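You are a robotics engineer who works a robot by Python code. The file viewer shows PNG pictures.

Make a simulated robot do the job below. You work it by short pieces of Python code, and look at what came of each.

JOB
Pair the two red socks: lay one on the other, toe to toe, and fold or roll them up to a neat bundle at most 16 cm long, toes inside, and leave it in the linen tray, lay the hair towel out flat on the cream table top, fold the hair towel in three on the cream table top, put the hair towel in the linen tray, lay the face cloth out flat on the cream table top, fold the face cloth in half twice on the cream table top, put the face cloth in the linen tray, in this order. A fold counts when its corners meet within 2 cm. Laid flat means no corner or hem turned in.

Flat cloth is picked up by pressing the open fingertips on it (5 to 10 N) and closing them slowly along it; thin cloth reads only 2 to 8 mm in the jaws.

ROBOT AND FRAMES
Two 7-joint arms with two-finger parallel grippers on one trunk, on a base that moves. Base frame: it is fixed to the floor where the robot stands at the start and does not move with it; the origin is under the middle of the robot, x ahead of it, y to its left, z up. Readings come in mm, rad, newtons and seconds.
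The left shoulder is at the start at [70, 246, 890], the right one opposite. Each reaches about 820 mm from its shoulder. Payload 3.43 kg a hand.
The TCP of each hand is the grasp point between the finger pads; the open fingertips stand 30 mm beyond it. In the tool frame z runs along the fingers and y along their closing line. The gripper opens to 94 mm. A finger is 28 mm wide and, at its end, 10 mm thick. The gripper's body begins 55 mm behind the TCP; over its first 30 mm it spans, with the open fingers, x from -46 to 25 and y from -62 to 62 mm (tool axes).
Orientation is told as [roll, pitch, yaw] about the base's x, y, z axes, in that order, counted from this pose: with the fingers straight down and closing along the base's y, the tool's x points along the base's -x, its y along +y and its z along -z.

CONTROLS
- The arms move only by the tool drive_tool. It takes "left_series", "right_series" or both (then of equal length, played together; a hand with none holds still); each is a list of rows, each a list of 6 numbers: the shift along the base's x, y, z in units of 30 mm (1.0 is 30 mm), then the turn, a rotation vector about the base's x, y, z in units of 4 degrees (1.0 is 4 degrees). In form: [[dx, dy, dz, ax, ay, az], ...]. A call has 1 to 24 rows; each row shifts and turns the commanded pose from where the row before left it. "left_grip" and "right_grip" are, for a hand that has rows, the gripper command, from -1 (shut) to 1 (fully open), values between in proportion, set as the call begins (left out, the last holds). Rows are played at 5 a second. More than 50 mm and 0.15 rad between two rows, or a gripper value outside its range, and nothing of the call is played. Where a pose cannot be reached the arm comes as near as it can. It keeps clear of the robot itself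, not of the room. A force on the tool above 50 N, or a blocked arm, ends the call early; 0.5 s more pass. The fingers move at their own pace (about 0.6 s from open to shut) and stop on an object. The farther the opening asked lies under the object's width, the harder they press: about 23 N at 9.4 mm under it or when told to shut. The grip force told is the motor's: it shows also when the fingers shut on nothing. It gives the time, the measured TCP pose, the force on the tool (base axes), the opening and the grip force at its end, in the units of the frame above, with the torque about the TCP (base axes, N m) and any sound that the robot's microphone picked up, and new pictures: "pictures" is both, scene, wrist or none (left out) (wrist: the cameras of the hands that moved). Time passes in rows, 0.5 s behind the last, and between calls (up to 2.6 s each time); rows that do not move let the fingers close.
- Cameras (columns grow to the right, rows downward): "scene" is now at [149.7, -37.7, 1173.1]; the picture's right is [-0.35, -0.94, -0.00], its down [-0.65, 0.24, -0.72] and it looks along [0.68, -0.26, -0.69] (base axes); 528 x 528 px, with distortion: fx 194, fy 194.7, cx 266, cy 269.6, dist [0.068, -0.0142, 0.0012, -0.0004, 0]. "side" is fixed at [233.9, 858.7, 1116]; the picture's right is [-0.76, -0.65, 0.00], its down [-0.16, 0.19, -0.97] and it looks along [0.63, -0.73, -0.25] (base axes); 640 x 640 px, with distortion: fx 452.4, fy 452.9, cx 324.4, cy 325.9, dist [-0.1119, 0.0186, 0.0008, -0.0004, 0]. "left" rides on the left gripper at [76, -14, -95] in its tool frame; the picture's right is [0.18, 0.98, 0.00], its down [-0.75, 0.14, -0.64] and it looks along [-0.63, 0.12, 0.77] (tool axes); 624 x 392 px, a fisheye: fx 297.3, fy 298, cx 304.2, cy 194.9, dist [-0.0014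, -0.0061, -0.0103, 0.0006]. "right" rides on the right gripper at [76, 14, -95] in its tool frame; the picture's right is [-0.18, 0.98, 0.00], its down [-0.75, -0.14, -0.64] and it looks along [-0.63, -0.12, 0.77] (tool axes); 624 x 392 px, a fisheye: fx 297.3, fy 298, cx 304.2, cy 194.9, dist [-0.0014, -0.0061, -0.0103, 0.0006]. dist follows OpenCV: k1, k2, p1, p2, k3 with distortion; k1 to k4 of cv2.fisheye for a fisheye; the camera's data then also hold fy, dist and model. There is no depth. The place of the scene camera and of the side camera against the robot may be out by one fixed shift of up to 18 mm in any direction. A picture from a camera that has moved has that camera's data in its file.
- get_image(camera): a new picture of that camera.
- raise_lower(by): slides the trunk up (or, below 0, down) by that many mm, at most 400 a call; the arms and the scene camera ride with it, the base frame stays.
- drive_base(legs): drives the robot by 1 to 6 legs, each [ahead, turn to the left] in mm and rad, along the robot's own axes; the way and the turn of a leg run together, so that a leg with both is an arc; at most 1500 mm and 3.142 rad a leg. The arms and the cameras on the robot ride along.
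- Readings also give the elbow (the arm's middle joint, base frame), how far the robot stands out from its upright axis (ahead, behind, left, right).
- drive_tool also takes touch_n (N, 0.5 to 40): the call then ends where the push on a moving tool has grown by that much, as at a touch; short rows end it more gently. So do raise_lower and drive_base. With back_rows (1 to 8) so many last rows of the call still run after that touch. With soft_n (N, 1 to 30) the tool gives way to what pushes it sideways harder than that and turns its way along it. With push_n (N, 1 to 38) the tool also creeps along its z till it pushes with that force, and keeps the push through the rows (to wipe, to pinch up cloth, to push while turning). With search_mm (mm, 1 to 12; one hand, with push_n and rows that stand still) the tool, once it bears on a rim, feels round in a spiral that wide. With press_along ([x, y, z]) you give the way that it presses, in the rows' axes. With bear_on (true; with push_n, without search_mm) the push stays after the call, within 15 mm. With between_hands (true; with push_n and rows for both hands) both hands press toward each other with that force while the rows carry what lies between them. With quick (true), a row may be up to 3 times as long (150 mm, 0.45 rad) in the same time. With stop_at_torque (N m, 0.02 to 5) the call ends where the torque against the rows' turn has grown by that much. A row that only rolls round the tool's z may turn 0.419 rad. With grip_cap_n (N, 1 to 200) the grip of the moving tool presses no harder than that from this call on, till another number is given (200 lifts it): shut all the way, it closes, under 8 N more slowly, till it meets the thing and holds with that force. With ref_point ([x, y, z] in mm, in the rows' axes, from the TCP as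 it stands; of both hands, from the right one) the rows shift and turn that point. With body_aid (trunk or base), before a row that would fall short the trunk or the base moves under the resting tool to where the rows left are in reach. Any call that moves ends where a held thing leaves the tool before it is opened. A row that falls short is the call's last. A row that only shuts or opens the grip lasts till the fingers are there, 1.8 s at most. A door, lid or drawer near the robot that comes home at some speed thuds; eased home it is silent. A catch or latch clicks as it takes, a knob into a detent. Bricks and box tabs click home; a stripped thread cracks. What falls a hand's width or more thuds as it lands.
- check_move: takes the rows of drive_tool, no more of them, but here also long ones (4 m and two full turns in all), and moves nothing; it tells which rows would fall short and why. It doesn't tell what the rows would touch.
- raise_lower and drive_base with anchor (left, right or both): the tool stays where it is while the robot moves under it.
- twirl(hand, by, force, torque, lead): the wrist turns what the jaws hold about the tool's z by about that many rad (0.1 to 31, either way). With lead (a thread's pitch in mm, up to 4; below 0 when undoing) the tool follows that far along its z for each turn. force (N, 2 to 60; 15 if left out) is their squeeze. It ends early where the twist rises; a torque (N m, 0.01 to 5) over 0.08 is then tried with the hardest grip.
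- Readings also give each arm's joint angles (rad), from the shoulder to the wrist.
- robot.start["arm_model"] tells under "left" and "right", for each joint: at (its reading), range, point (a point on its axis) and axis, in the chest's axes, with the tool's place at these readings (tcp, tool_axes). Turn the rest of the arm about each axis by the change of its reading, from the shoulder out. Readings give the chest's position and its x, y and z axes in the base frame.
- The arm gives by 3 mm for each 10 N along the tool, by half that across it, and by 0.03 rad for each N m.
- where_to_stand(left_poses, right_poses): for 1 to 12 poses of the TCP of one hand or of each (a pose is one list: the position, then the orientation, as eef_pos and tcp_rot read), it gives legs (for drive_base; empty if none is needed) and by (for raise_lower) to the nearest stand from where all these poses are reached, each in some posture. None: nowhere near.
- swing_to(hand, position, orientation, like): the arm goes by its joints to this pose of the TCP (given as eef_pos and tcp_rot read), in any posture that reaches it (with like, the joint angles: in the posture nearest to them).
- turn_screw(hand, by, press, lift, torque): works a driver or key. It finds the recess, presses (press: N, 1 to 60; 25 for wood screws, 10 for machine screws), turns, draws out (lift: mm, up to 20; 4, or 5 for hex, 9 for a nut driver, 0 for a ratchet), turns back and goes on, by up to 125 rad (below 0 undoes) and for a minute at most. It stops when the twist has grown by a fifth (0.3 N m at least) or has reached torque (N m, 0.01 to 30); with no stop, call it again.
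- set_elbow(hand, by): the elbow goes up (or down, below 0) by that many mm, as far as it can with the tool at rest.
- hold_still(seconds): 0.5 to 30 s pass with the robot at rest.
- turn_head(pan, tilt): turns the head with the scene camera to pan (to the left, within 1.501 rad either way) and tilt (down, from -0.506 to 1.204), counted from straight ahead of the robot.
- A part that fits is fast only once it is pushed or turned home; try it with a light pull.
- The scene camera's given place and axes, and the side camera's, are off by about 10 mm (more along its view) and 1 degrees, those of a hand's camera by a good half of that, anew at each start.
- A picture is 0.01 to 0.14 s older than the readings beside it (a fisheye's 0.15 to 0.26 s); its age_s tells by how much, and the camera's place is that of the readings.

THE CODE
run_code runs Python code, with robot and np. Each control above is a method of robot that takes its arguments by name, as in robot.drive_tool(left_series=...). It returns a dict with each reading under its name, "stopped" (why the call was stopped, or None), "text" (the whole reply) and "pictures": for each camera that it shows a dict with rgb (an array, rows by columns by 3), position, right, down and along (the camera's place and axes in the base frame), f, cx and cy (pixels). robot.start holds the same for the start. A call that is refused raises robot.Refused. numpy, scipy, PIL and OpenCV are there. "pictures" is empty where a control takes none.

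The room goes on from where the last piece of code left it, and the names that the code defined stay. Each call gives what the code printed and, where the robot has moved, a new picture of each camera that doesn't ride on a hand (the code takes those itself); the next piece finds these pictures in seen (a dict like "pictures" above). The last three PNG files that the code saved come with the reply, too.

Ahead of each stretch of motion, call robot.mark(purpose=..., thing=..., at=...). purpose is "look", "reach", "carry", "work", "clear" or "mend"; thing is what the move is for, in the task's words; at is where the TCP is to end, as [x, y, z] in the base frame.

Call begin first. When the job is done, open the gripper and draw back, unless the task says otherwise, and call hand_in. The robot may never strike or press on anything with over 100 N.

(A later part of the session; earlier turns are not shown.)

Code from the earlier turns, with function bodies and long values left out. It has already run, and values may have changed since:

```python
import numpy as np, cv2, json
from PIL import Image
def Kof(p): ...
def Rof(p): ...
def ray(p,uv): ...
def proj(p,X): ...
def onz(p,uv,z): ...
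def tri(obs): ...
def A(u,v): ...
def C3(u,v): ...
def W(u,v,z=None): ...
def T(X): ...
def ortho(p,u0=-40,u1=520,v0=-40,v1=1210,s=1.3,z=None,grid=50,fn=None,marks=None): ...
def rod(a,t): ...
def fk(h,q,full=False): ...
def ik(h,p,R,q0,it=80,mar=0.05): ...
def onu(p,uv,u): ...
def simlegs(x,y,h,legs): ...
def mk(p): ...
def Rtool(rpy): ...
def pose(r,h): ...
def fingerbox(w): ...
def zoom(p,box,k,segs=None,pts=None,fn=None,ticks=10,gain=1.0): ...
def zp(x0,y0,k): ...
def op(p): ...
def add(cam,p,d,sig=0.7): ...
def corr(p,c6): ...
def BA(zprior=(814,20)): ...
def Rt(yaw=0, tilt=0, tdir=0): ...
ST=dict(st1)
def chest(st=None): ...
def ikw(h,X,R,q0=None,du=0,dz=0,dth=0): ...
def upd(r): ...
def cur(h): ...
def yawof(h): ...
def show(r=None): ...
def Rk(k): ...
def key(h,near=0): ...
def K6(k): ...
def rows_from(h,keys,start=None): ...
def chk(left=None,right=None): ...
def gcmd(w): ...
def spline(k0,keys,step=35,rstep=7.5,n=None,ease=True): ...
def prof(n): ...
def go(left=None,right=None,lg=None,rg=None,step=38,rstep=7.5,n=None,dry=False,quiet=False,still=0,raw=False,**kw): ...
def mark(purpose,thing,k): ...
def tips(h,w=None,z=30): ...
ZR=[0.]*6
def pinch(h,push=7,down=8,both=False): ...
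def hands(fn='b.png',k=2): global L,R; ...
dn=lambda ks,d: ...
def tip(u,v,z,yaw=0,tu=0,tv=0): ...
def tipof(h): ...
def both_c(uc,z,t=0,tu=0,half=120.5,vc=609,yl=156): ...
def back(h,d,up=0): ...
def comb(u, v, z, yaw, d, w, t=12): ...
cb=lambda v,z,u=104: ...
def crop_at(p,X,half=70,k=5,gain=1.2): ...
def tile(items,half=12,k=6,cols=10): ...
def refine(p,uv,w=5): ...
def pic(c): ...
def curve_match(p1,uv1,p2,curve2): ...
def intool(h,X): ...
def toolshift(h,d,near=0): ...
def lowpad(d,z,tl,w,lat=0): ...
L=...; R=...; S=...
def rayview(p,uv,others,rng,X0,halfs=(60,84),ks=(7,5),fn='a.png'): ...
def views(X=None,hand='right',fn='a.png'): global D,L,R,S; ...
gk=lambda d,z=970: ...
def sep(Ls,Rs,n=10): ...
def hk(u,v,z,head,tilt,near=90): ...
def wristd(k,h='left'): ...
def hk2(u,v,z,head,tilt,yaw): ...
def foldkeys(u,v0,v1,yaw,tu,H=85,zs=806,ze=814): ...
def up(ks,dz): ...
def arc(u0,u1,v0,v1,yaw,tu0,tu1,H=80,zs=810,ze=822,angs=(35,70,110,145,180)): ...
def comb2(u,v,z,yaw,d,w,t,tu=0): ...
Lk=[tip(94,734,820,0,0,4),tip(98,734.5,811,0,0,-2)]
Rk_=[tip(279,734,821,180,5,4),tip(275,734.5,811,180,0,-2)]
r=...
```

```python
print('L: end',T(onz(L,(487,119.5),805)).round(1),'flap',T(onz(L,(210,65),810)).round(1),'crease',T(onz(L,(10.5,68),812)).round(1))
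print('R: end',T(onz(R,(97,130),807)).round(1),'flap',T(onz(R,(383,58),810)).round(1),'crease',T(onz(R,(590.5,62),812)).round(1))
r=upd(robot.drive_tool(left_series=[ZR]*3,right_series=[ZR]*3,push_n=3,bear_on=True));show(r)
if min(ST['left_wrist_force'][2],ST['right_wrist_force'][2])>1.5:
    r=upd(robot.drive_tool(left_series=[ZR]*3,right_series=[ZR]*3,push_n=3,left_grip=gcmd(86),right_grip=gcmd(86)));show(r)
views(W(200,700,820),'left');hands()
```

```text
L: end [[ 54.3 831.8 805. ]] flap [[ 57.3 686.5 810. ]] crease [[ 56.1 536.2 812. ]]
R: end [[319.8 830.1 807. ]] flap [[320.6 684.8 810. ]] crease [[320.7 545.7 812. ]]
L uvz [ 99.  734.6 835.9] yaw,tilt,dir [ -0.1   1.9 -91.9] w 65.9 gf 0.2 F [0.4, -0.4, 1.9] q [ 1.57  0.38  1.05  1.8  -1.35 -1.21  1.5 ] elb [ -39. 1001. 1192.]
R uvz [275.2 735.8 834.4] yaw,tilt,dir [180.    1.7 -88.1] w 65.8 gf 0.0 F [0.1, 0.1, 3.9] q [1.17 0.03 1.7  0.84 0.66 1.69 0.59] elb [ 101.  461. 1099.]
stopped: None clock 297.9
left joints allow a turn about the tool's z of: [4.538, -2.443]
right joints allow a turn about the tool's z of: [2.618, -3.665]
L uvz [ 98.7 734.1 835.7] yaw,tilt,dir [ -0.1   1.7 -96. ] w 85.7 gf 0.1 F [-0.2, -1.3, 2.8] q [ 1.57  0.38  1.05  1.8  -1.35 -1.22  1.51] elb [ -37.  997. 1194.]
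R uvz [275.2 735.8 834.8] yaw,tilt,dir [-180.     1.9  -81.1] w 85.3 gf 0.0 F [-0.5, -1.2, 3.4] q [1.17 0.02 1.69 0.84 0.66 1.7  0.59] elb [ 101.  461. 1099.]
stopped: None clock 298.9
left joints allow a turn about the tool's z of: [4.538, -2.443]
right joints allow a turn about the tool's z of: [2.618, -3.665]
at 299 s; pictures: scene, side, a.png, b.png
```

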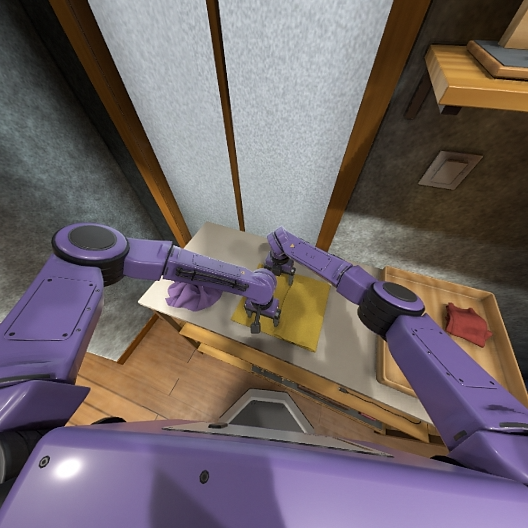

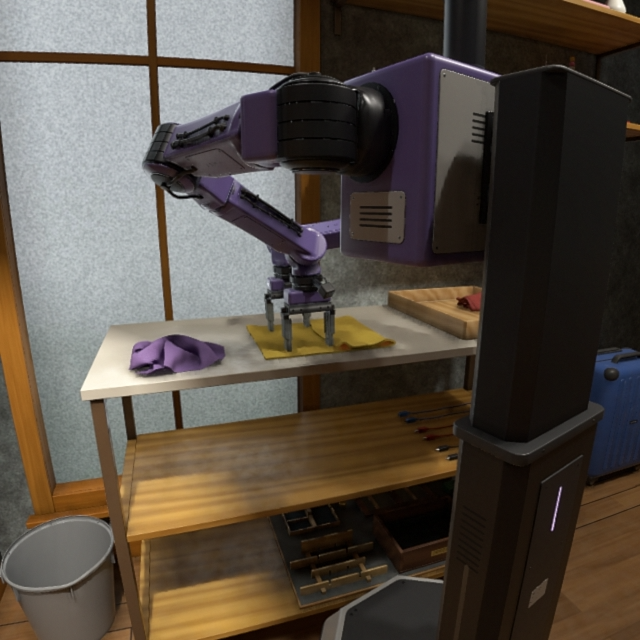

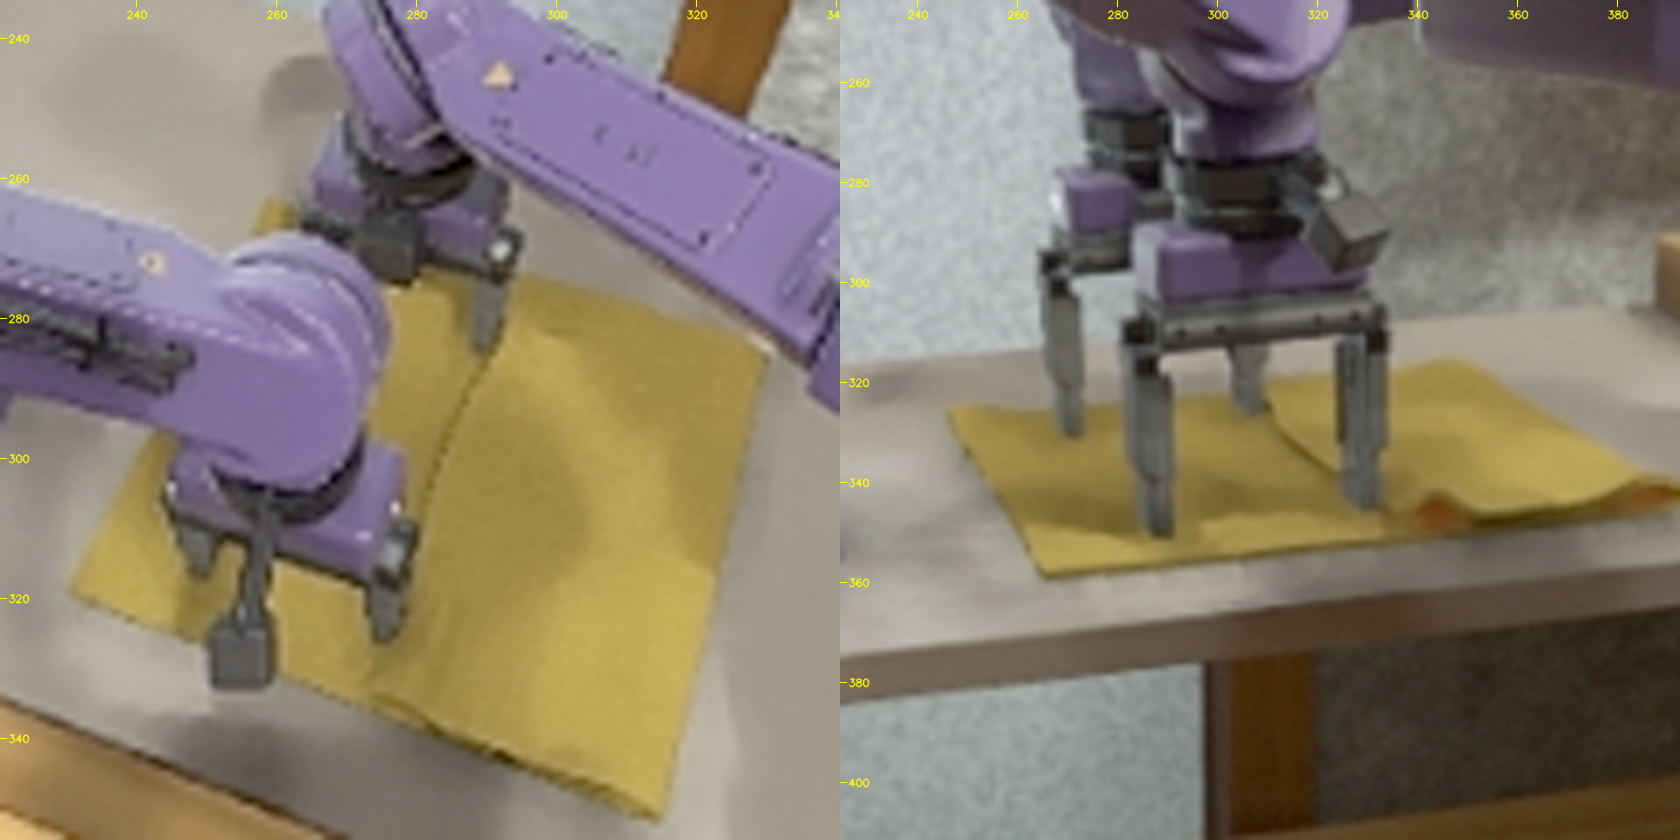

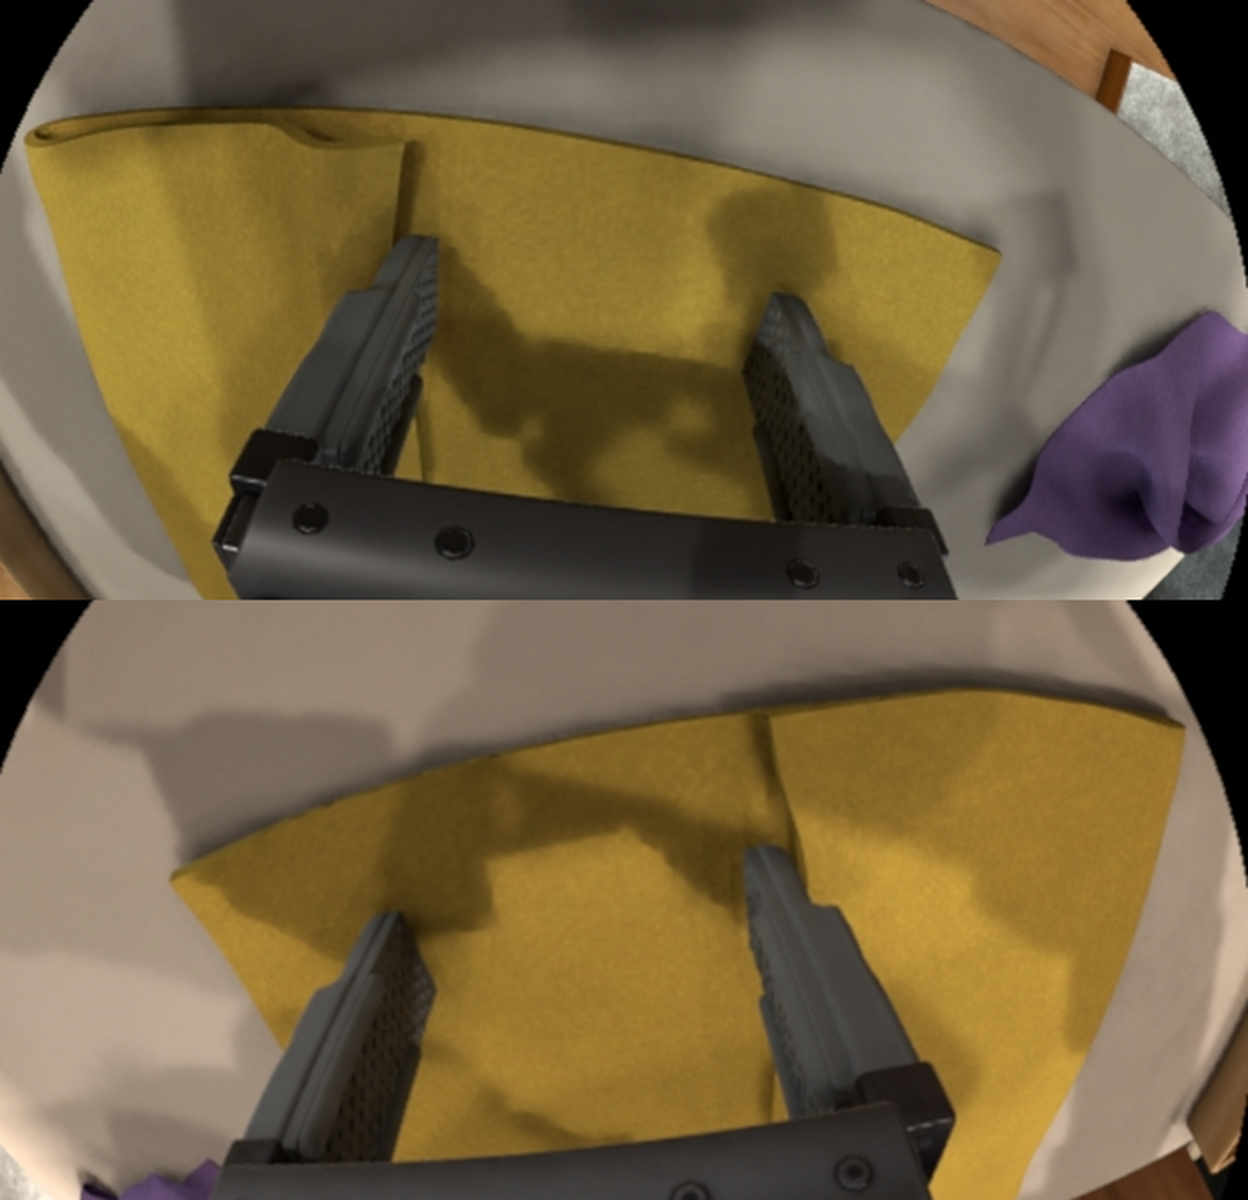

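```python
print('L: end',T(onz(L,(500.5,127),805)).round(1),'flap',T(onz(L,(202,71),810)).round(1),'crease',T(onz(L,(12.5,70),812)).round(1))
print('R: end',T(onz(R,(85,139),807)).round(1),'flap',T(onz(R,(384,57),810)).round(1),'crease',T(onz(R,(592,64),812)).round(1))
print('S edge',T(onz(S,[(273,333),(281,307),(284.5,295),(290,286)],810)).round(1),'crease',T(onz(S,[(315,351.5),(323,316),(330.5,285.5)],812)).round(1),'end',T(onz(S,[(230.3,319),(258.5,263)],805)).round(1))
Image.fromarray(np.vstack([ortho(R,190,370,480,900,2.8,z=809),ortho(L,10,190,480,900,2.8,z=809)])).save('c.png')
ortho(S,10,370,480,900,2.8,z=810,fn='a.png');
```

```text
L: end [[ 54.7 839.4 805. ]] flap [[ 58.7 682.  810. ]] crease [[ 55.3 542.9 812. ]]
R: end [[316.6 839.  807. ]] flap [[319.6 684.2 810. ]] crease [[318.  545.6 812. ]]
S edge [[ 60.1 684.  810. ]
 [158.6 688.  810. ]
 [210.  690.9 810. ]
 [255.5 682.7 810. ]] crease [[ 53.5 541.4 812. ]
 [178.8 539.7 812. ]
 [313.2 536.3 812. ]] end [[ 54.3 841.4 805. ]
 [320.  842.5 805. ]]
at 299 s; pictures: c.png, a.png
```

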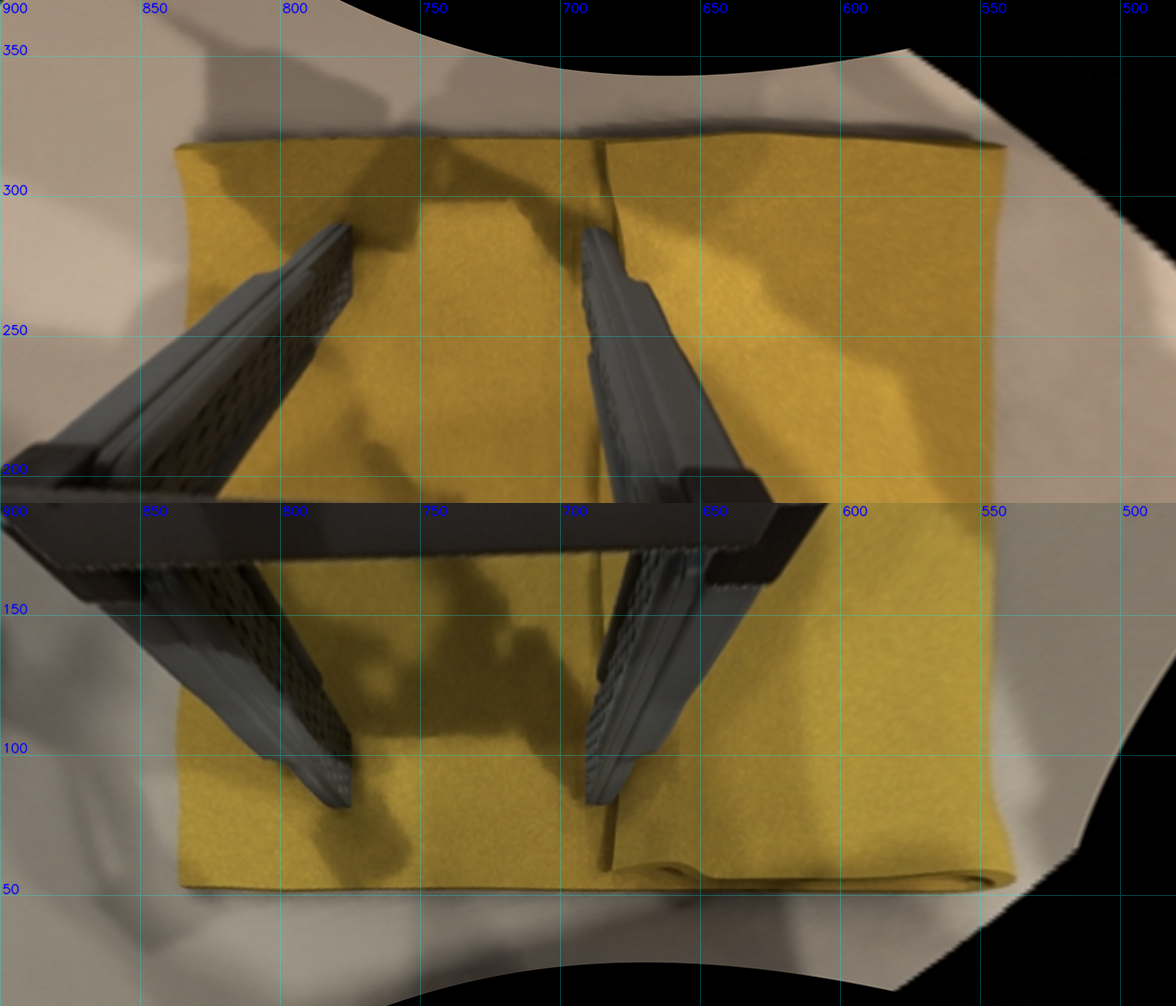

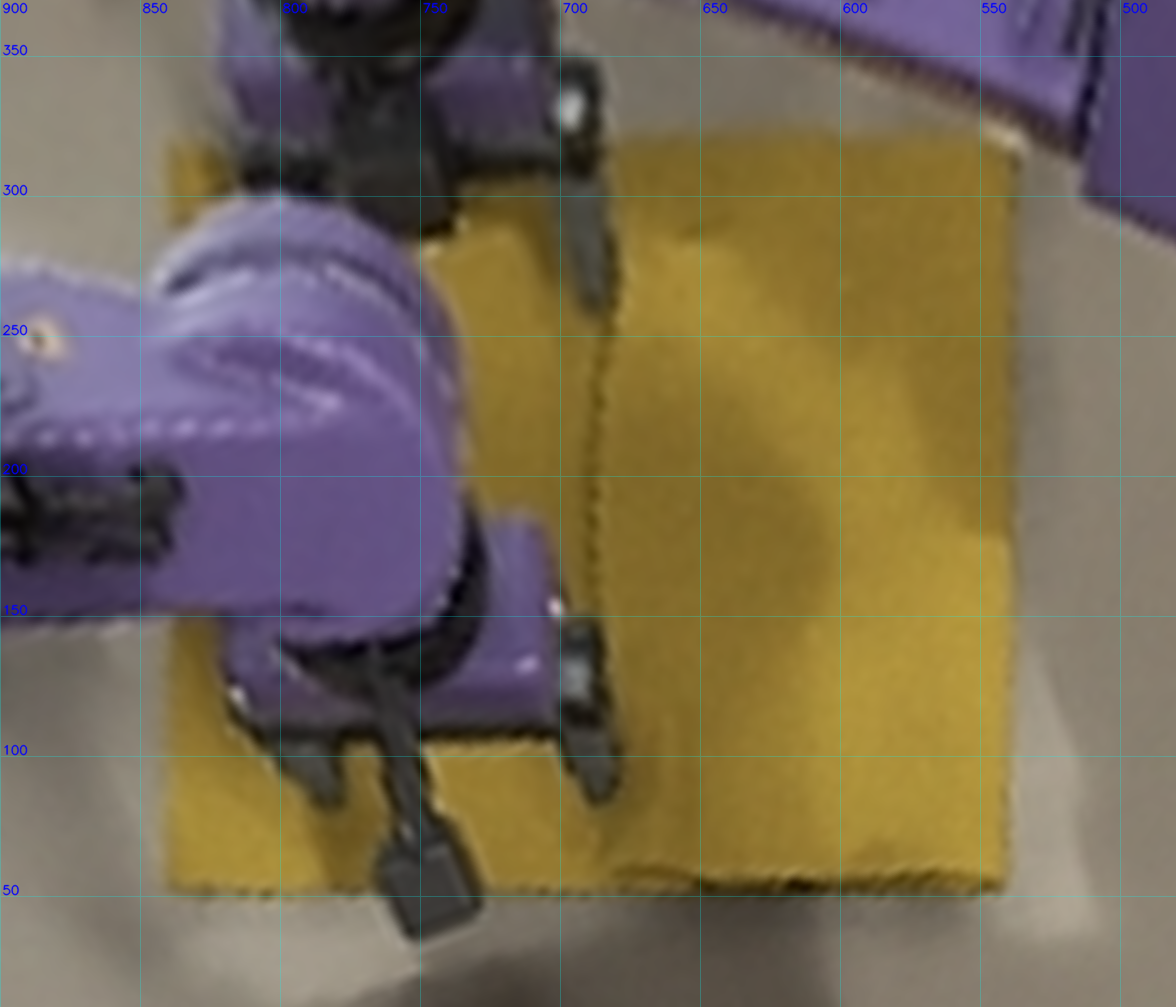

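```python
kl=tip(86,805,822,0,0,0);kr=tip(288,804,823,180,12,0)
Lk=[tip(98,738,820,0,0,-1),tip(90,785,832,0,0,0),kl];Rk_=[tip(276,738,820,180,2,-1),tip(284,785,833,180,10,0),kr]
r=go(left=Lk,right=Rk_,dry=True,step=20)
Lf=[tip(86,v_,z_,0,0,tv) for v_,z_,tv in[(805,806,0),(790,845,0),(730,862,8),(680,855,14),(610,832,18)]]
Rf=[tip(288,v_,z_,180,tu,tv) for v_,z_,tu,tv in[(804,806,12,0),(790,845,12,0),(730,862,10,8),(680,855,6,14),(610,832,3,18)]]
Lc=[comb2(88,640,820,0,(0,-1),66,12),comb2(88,540,820,0,(0,-1),66,12)];Rc=[comb2(284,640,820,180,(0,-1),66,12,3),comb2(284,540,820,180,(0,-1),66,12,3)]
chk(left=Lk+Lf+Lc,right=Rk_+Rf+Rc)
```

```text
6 rows: every row is in reach
every row is in reach
at 299 s; pictures: scene, side
```

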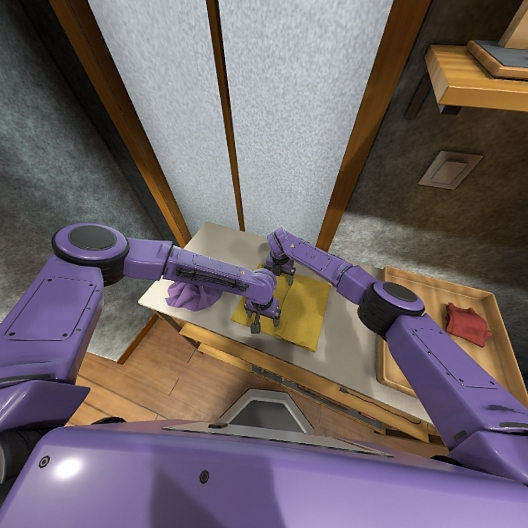

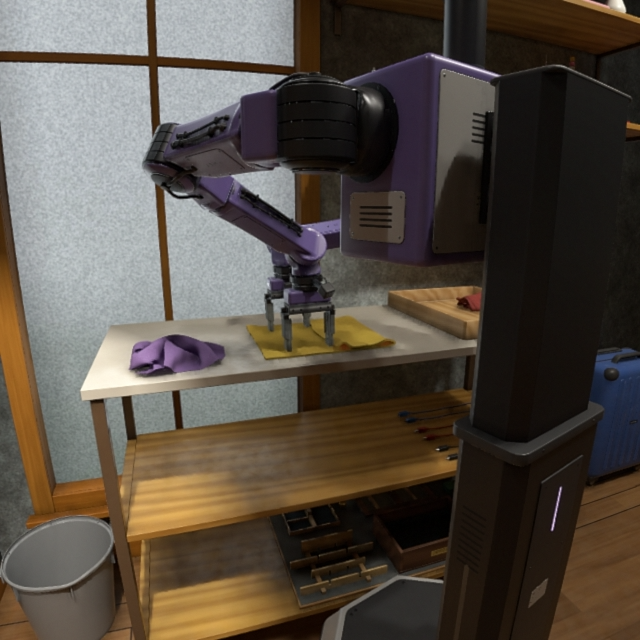

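```python
mark('reach','hair towel',kl)
r=go(left=Lk[:1],right=Rk_[:1],n=1,quiet=True)
r=go(left=Lk[1:],right=Rk_[1:],step=20,lg=52,rg=52)
views(W(200,750,820),'left');hands()
Image.fromarray(np.vstack([ortho(R,190,370,520,900,3,z=806),ortho(L,10,190,520,900,3,z=806)])).save('c.png')
ortho(S,10,370,480,900,2.8,z=810,fn='a.png');
```

```text
L uvz [ 86.5 805.6 851. ] yaw,tilt,dir [ -0.2   0.2 179.8] w 52.1 gf 0.0 F [-0.1, 0.3, 0.1] q [ 1.64  0.58  1.    1.92 -1.36 -1.24  1.42] elb [ -76. 1045. 1212.]
R uvz [282.1 805.3 852.7] yaw,tilt,dir [179.8  12.   -0.7] w 51.4 gf 0.0 F [-0.3, 1.0, -0.1] q [ 1.2  -0.19  1.67  0.65  0.56  1.55  0.72] elb [  79.  524. 1113.]
stopped: None clock 301.1
left joints allow a turn about the tool's z of: [4.363, -1.571]
right joints allow a turn about the tool's z of: [2.443, -3.84]
at 301 s; pictures: scene, side, b.png, c.png, a.png
```

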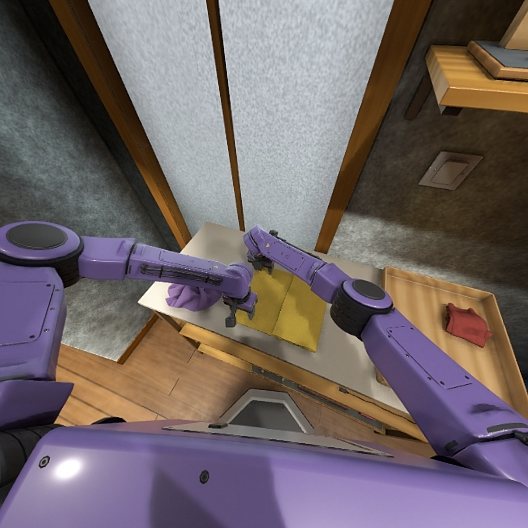

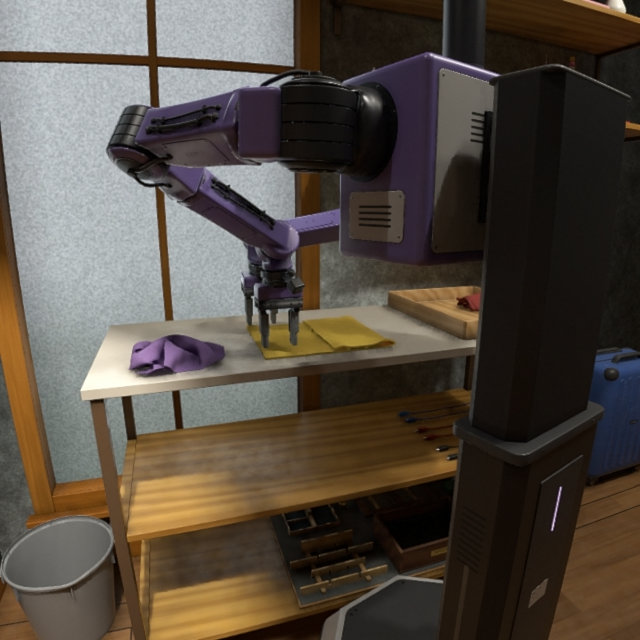

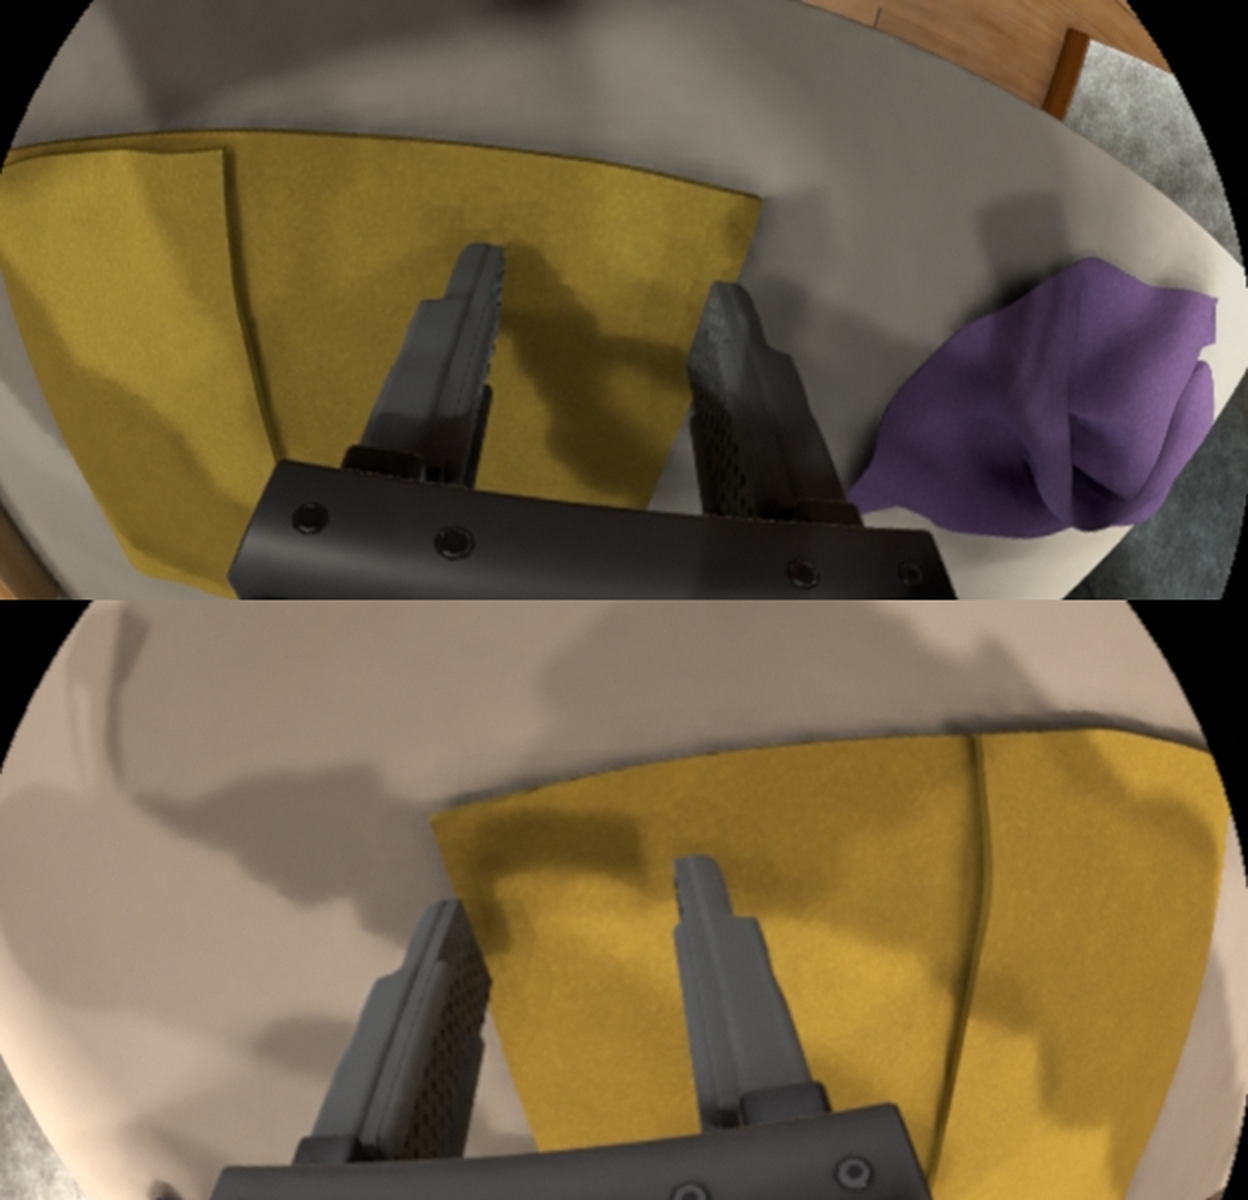

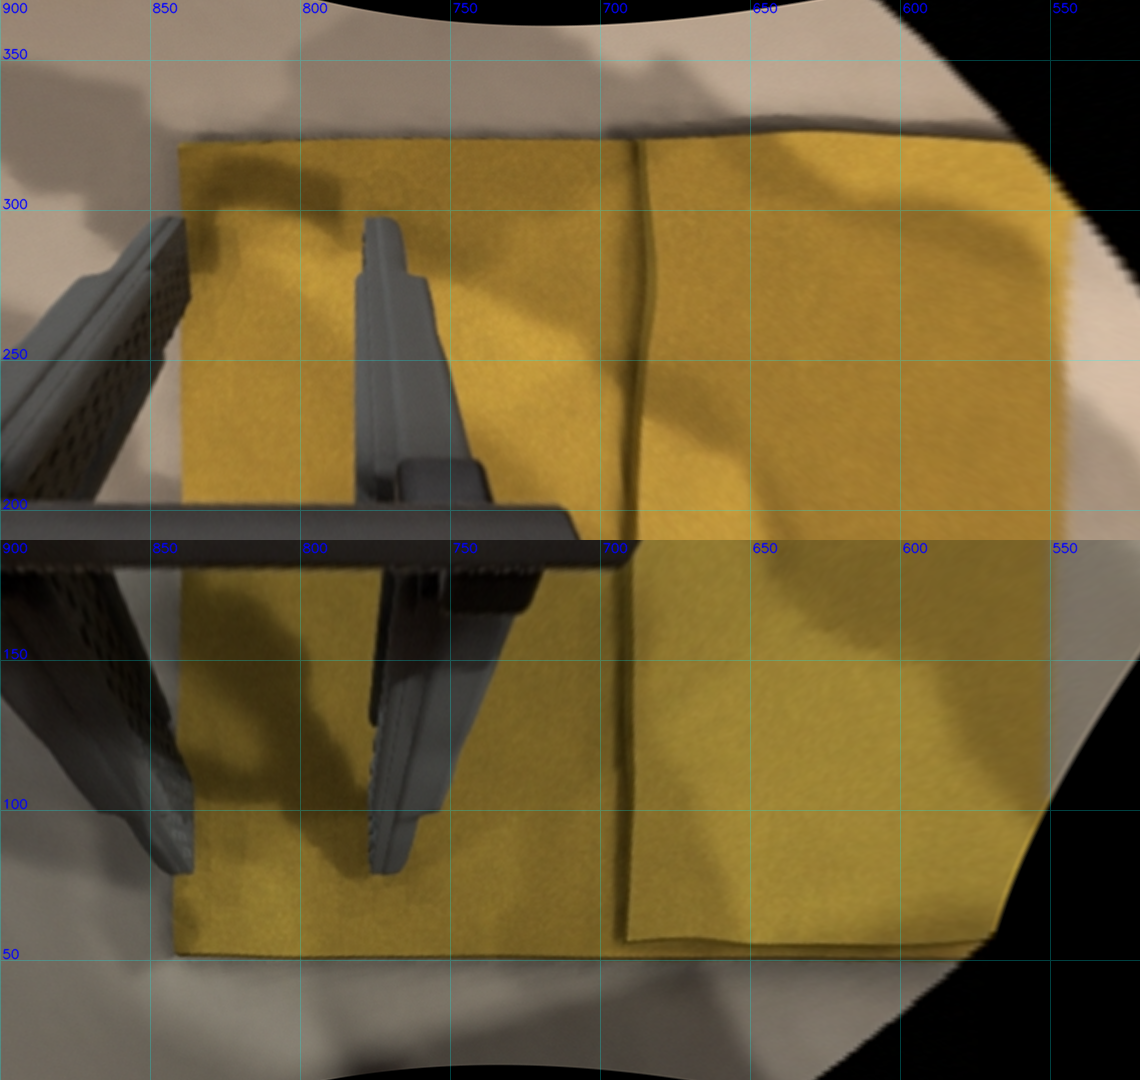

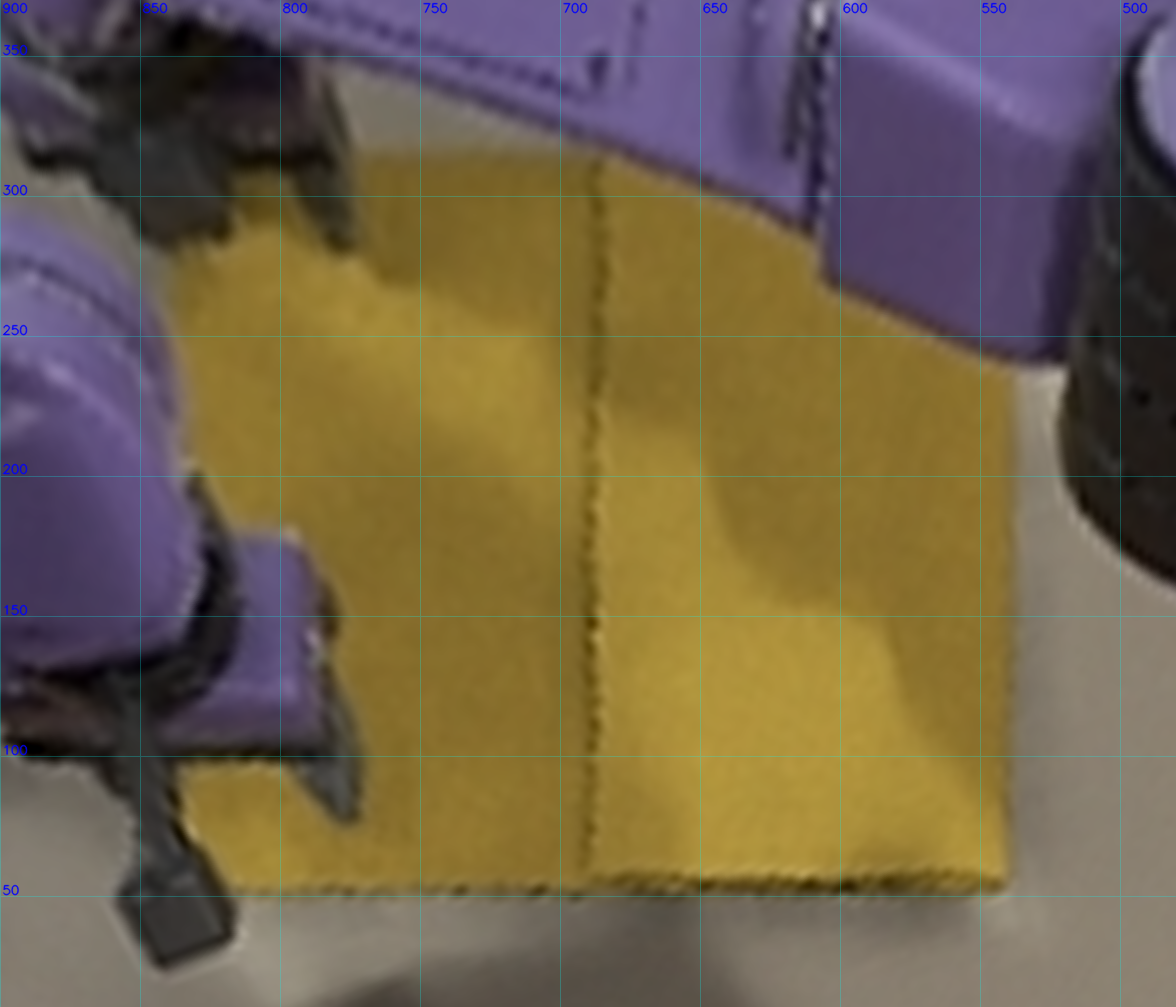

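```python
kl=tip(84,807,812,0,0,0);kr=tip(292,806,814,180,11,0)
mark('reach','hair towel',kl-[0,0,7,0,0,0])
r=go(left=[kl],right=[kr],n=1,quiet=True)
r=pinch('left',push=7,down=5,both=True)
views(W(200,750,820),'left');hands()
Image.fromarray(np.vstack([ortho(R,190,370,520,900,3,z=808),ortho(L,10,190,520,900,3,z=808)])).save('c.png')
ortho(S,10,370,480,900,2.8,z=810,fn='a.png');
```

```text
touch [array([ 83.9, 805.3, 834.8]), array([286.5, 805.1, 836. ])] [[-0.1, 0.2, 1.9], [0.0, 0.7, 1.3]] True
L uvz [ 84.4 806.5 834.5] yaw,tilt,dir [  0.2   0.5 -13.9] w 5.3 gf 22.8 F [-1.3, -0.9, 8.7] q [ 1.62  0.57  0.97  1.9  -1.42 -1.19  1.42] elb [ -71. 1041. 1204.]
R uvz [287.8 805.1 834.6] yaw,tilt,dir [-179.7   10.9    1.8] w 5.2 gf 22.7 F [0.0, -1.4, 6.2] q [ 1.18 -0.29  1.7   0.44  0.6   1.47  0.64] elb [  62.  541. 1109.]
stopped: None clock 306.9
left joints allow a turn about the tool's z of: [4.363, -1.571]
right joints allow a turn about the tool's z of: [2.443, -3.665]
at 307 s; pictures: scene, side, b.png, c.png, a.png
```

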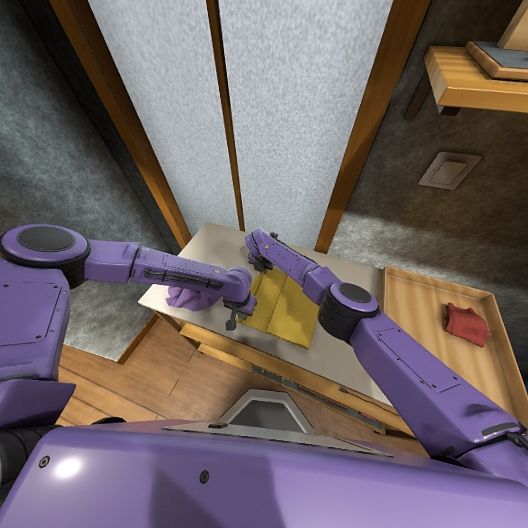

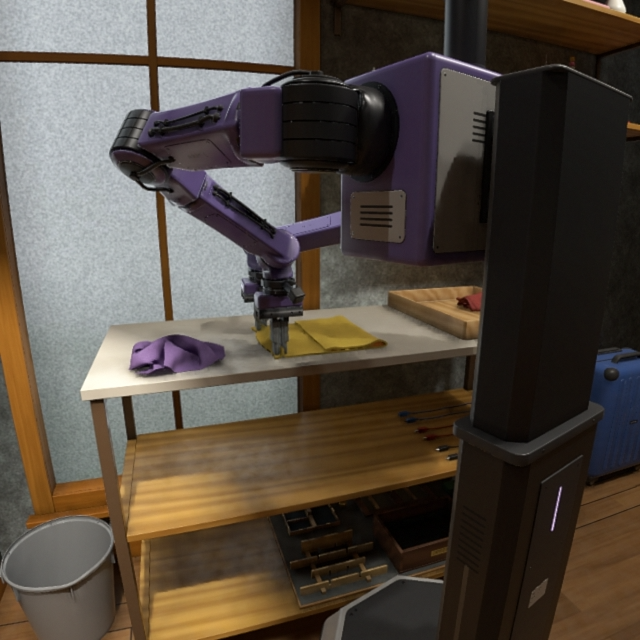

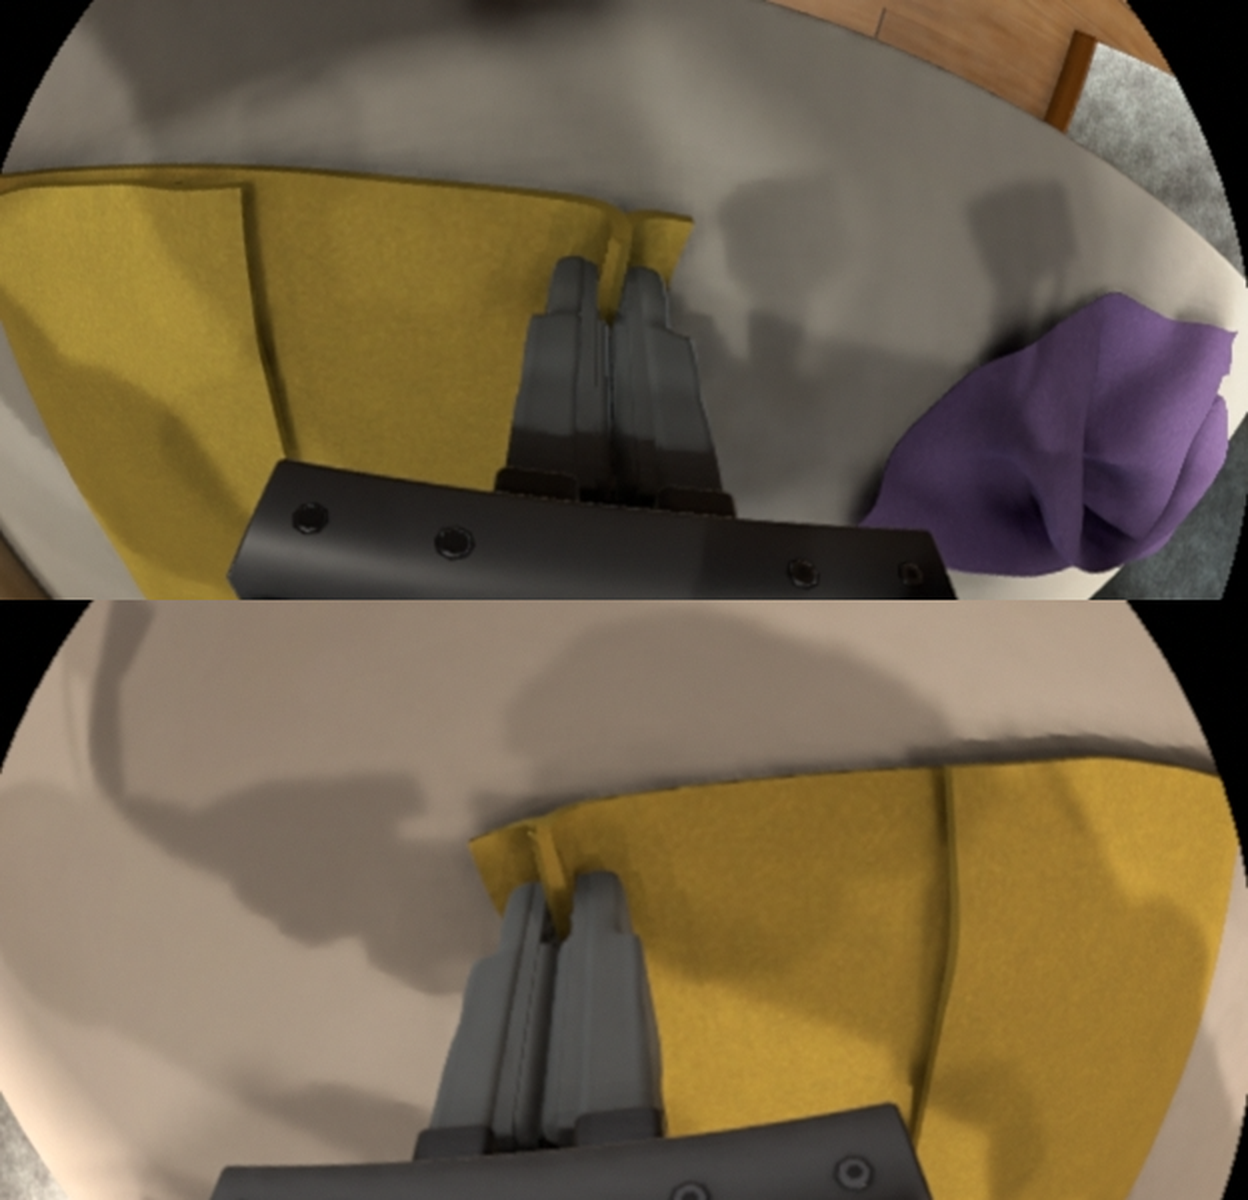

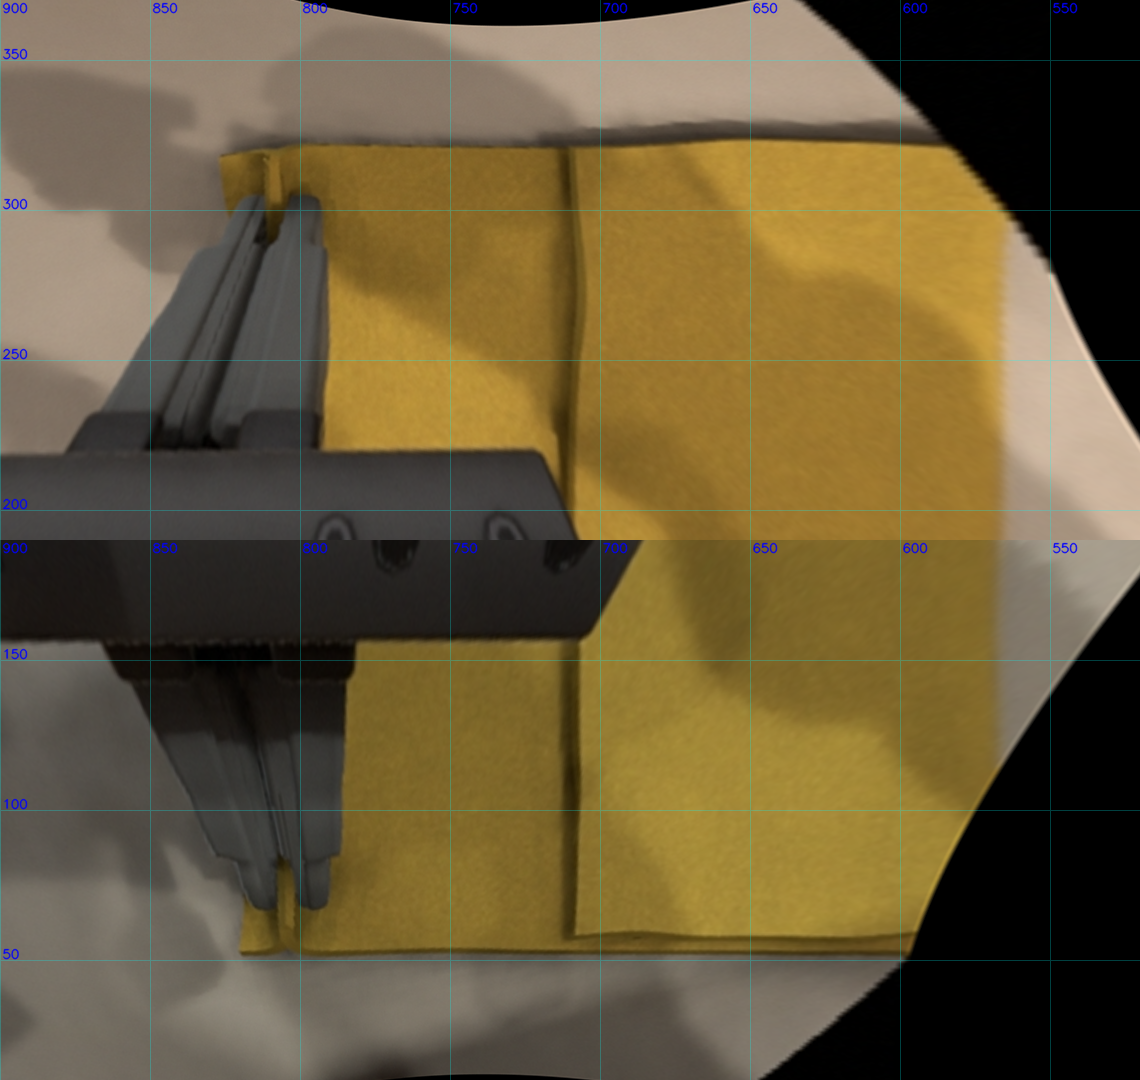

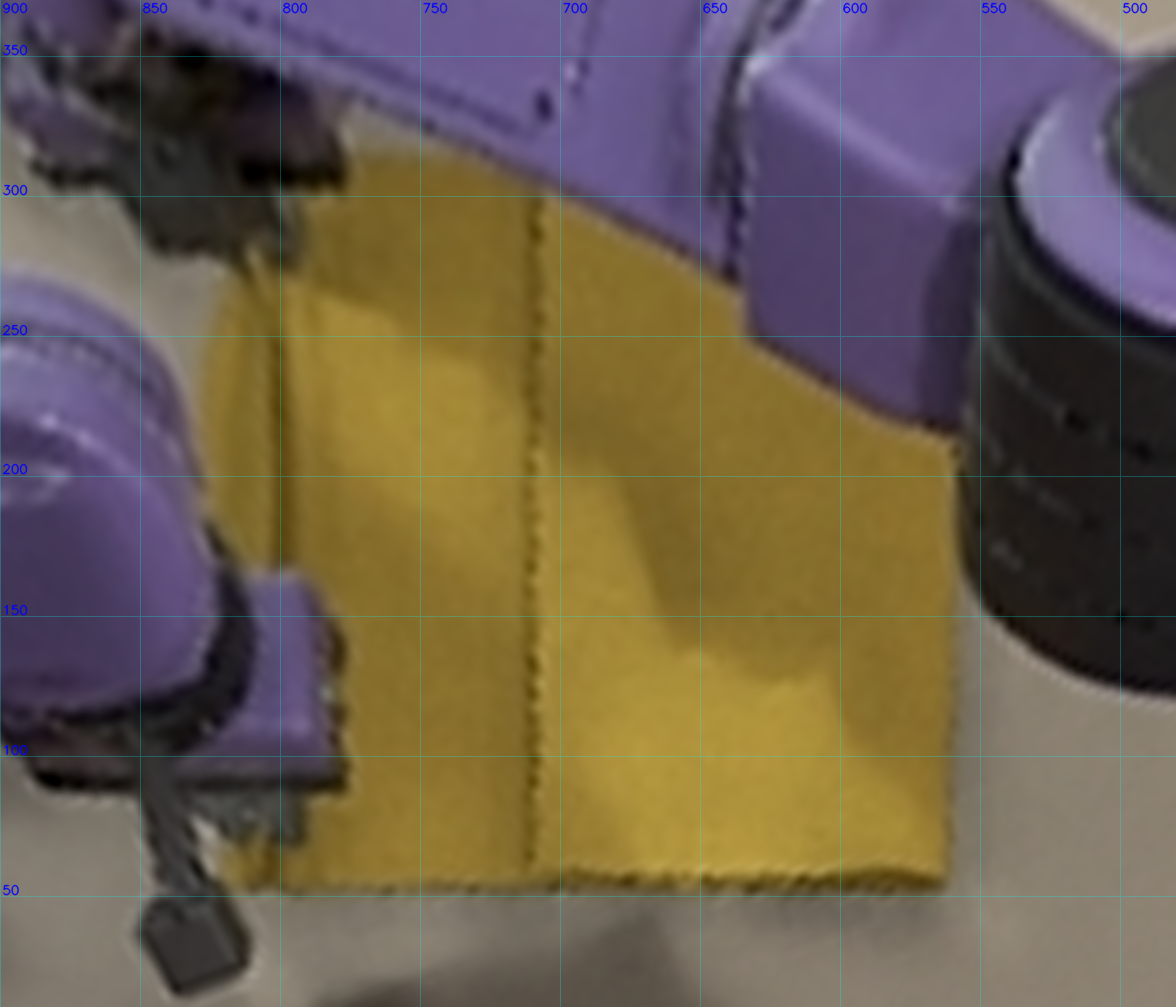

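```python
fw=[(797,828,0),(781,850,0),(752,860,3),(703,863,10),(657,848,16),(629,830,18)]
Lf=[tip(84,v_,z_,0,0,tv) for (v_,z_,tv) in fw];Rf=[tip(293,v_-1,z_,180,tu,tv) for tu,(v_,z_,tv) in zip([11,11,10,9,8,8],fw)]
r=go(left=Lf,right=Rf,dry=True,step=18)
if 'every row' in r['text']:
    mark('work','hair towel',Lf[-1])
    r=go(left=Lf,right=Rf,step=18,grip_cap_n=200)
    views(W(200,620,820),'left');hands()
    Image.fromarray(np.vstack([ortho(R,190,370,450,830,3,z=815),ortho(L,10,190,450,830,3,z=815)])).save('c.png')
```

```text
15 rows: every row is in reach
L uvz [ 84.9 620.2 853. ] yaw,tilt,dir [ 0.3 18.2 91.4] w 4.9 gf 23.5 F [1.2, 0.3, 0.2] q [ 1.65 -0.22  1.    1.51 -1.03 -1.55  1.88] elb [   7.  832. 1217.]
R uvz [289.1 619.9 855.1] yaw,tilt,dir [179.6  19.5  65.7] w 4.7 gf 23.3 F [-0.3, 0.2, 0.1] q [0.96 0.66 1.88 1.56 0.73 1.35 0.74] elb [  93.  273. 1075.]
stopped: None clock 310.5
left joints allow a turn about the tool's z of: [5.236, -1.222]
right joints allow a turn about the tool's z of: [2.618, -4.014]
at 310 s; pictures: scene, side, a.png, b.png, c.png
```

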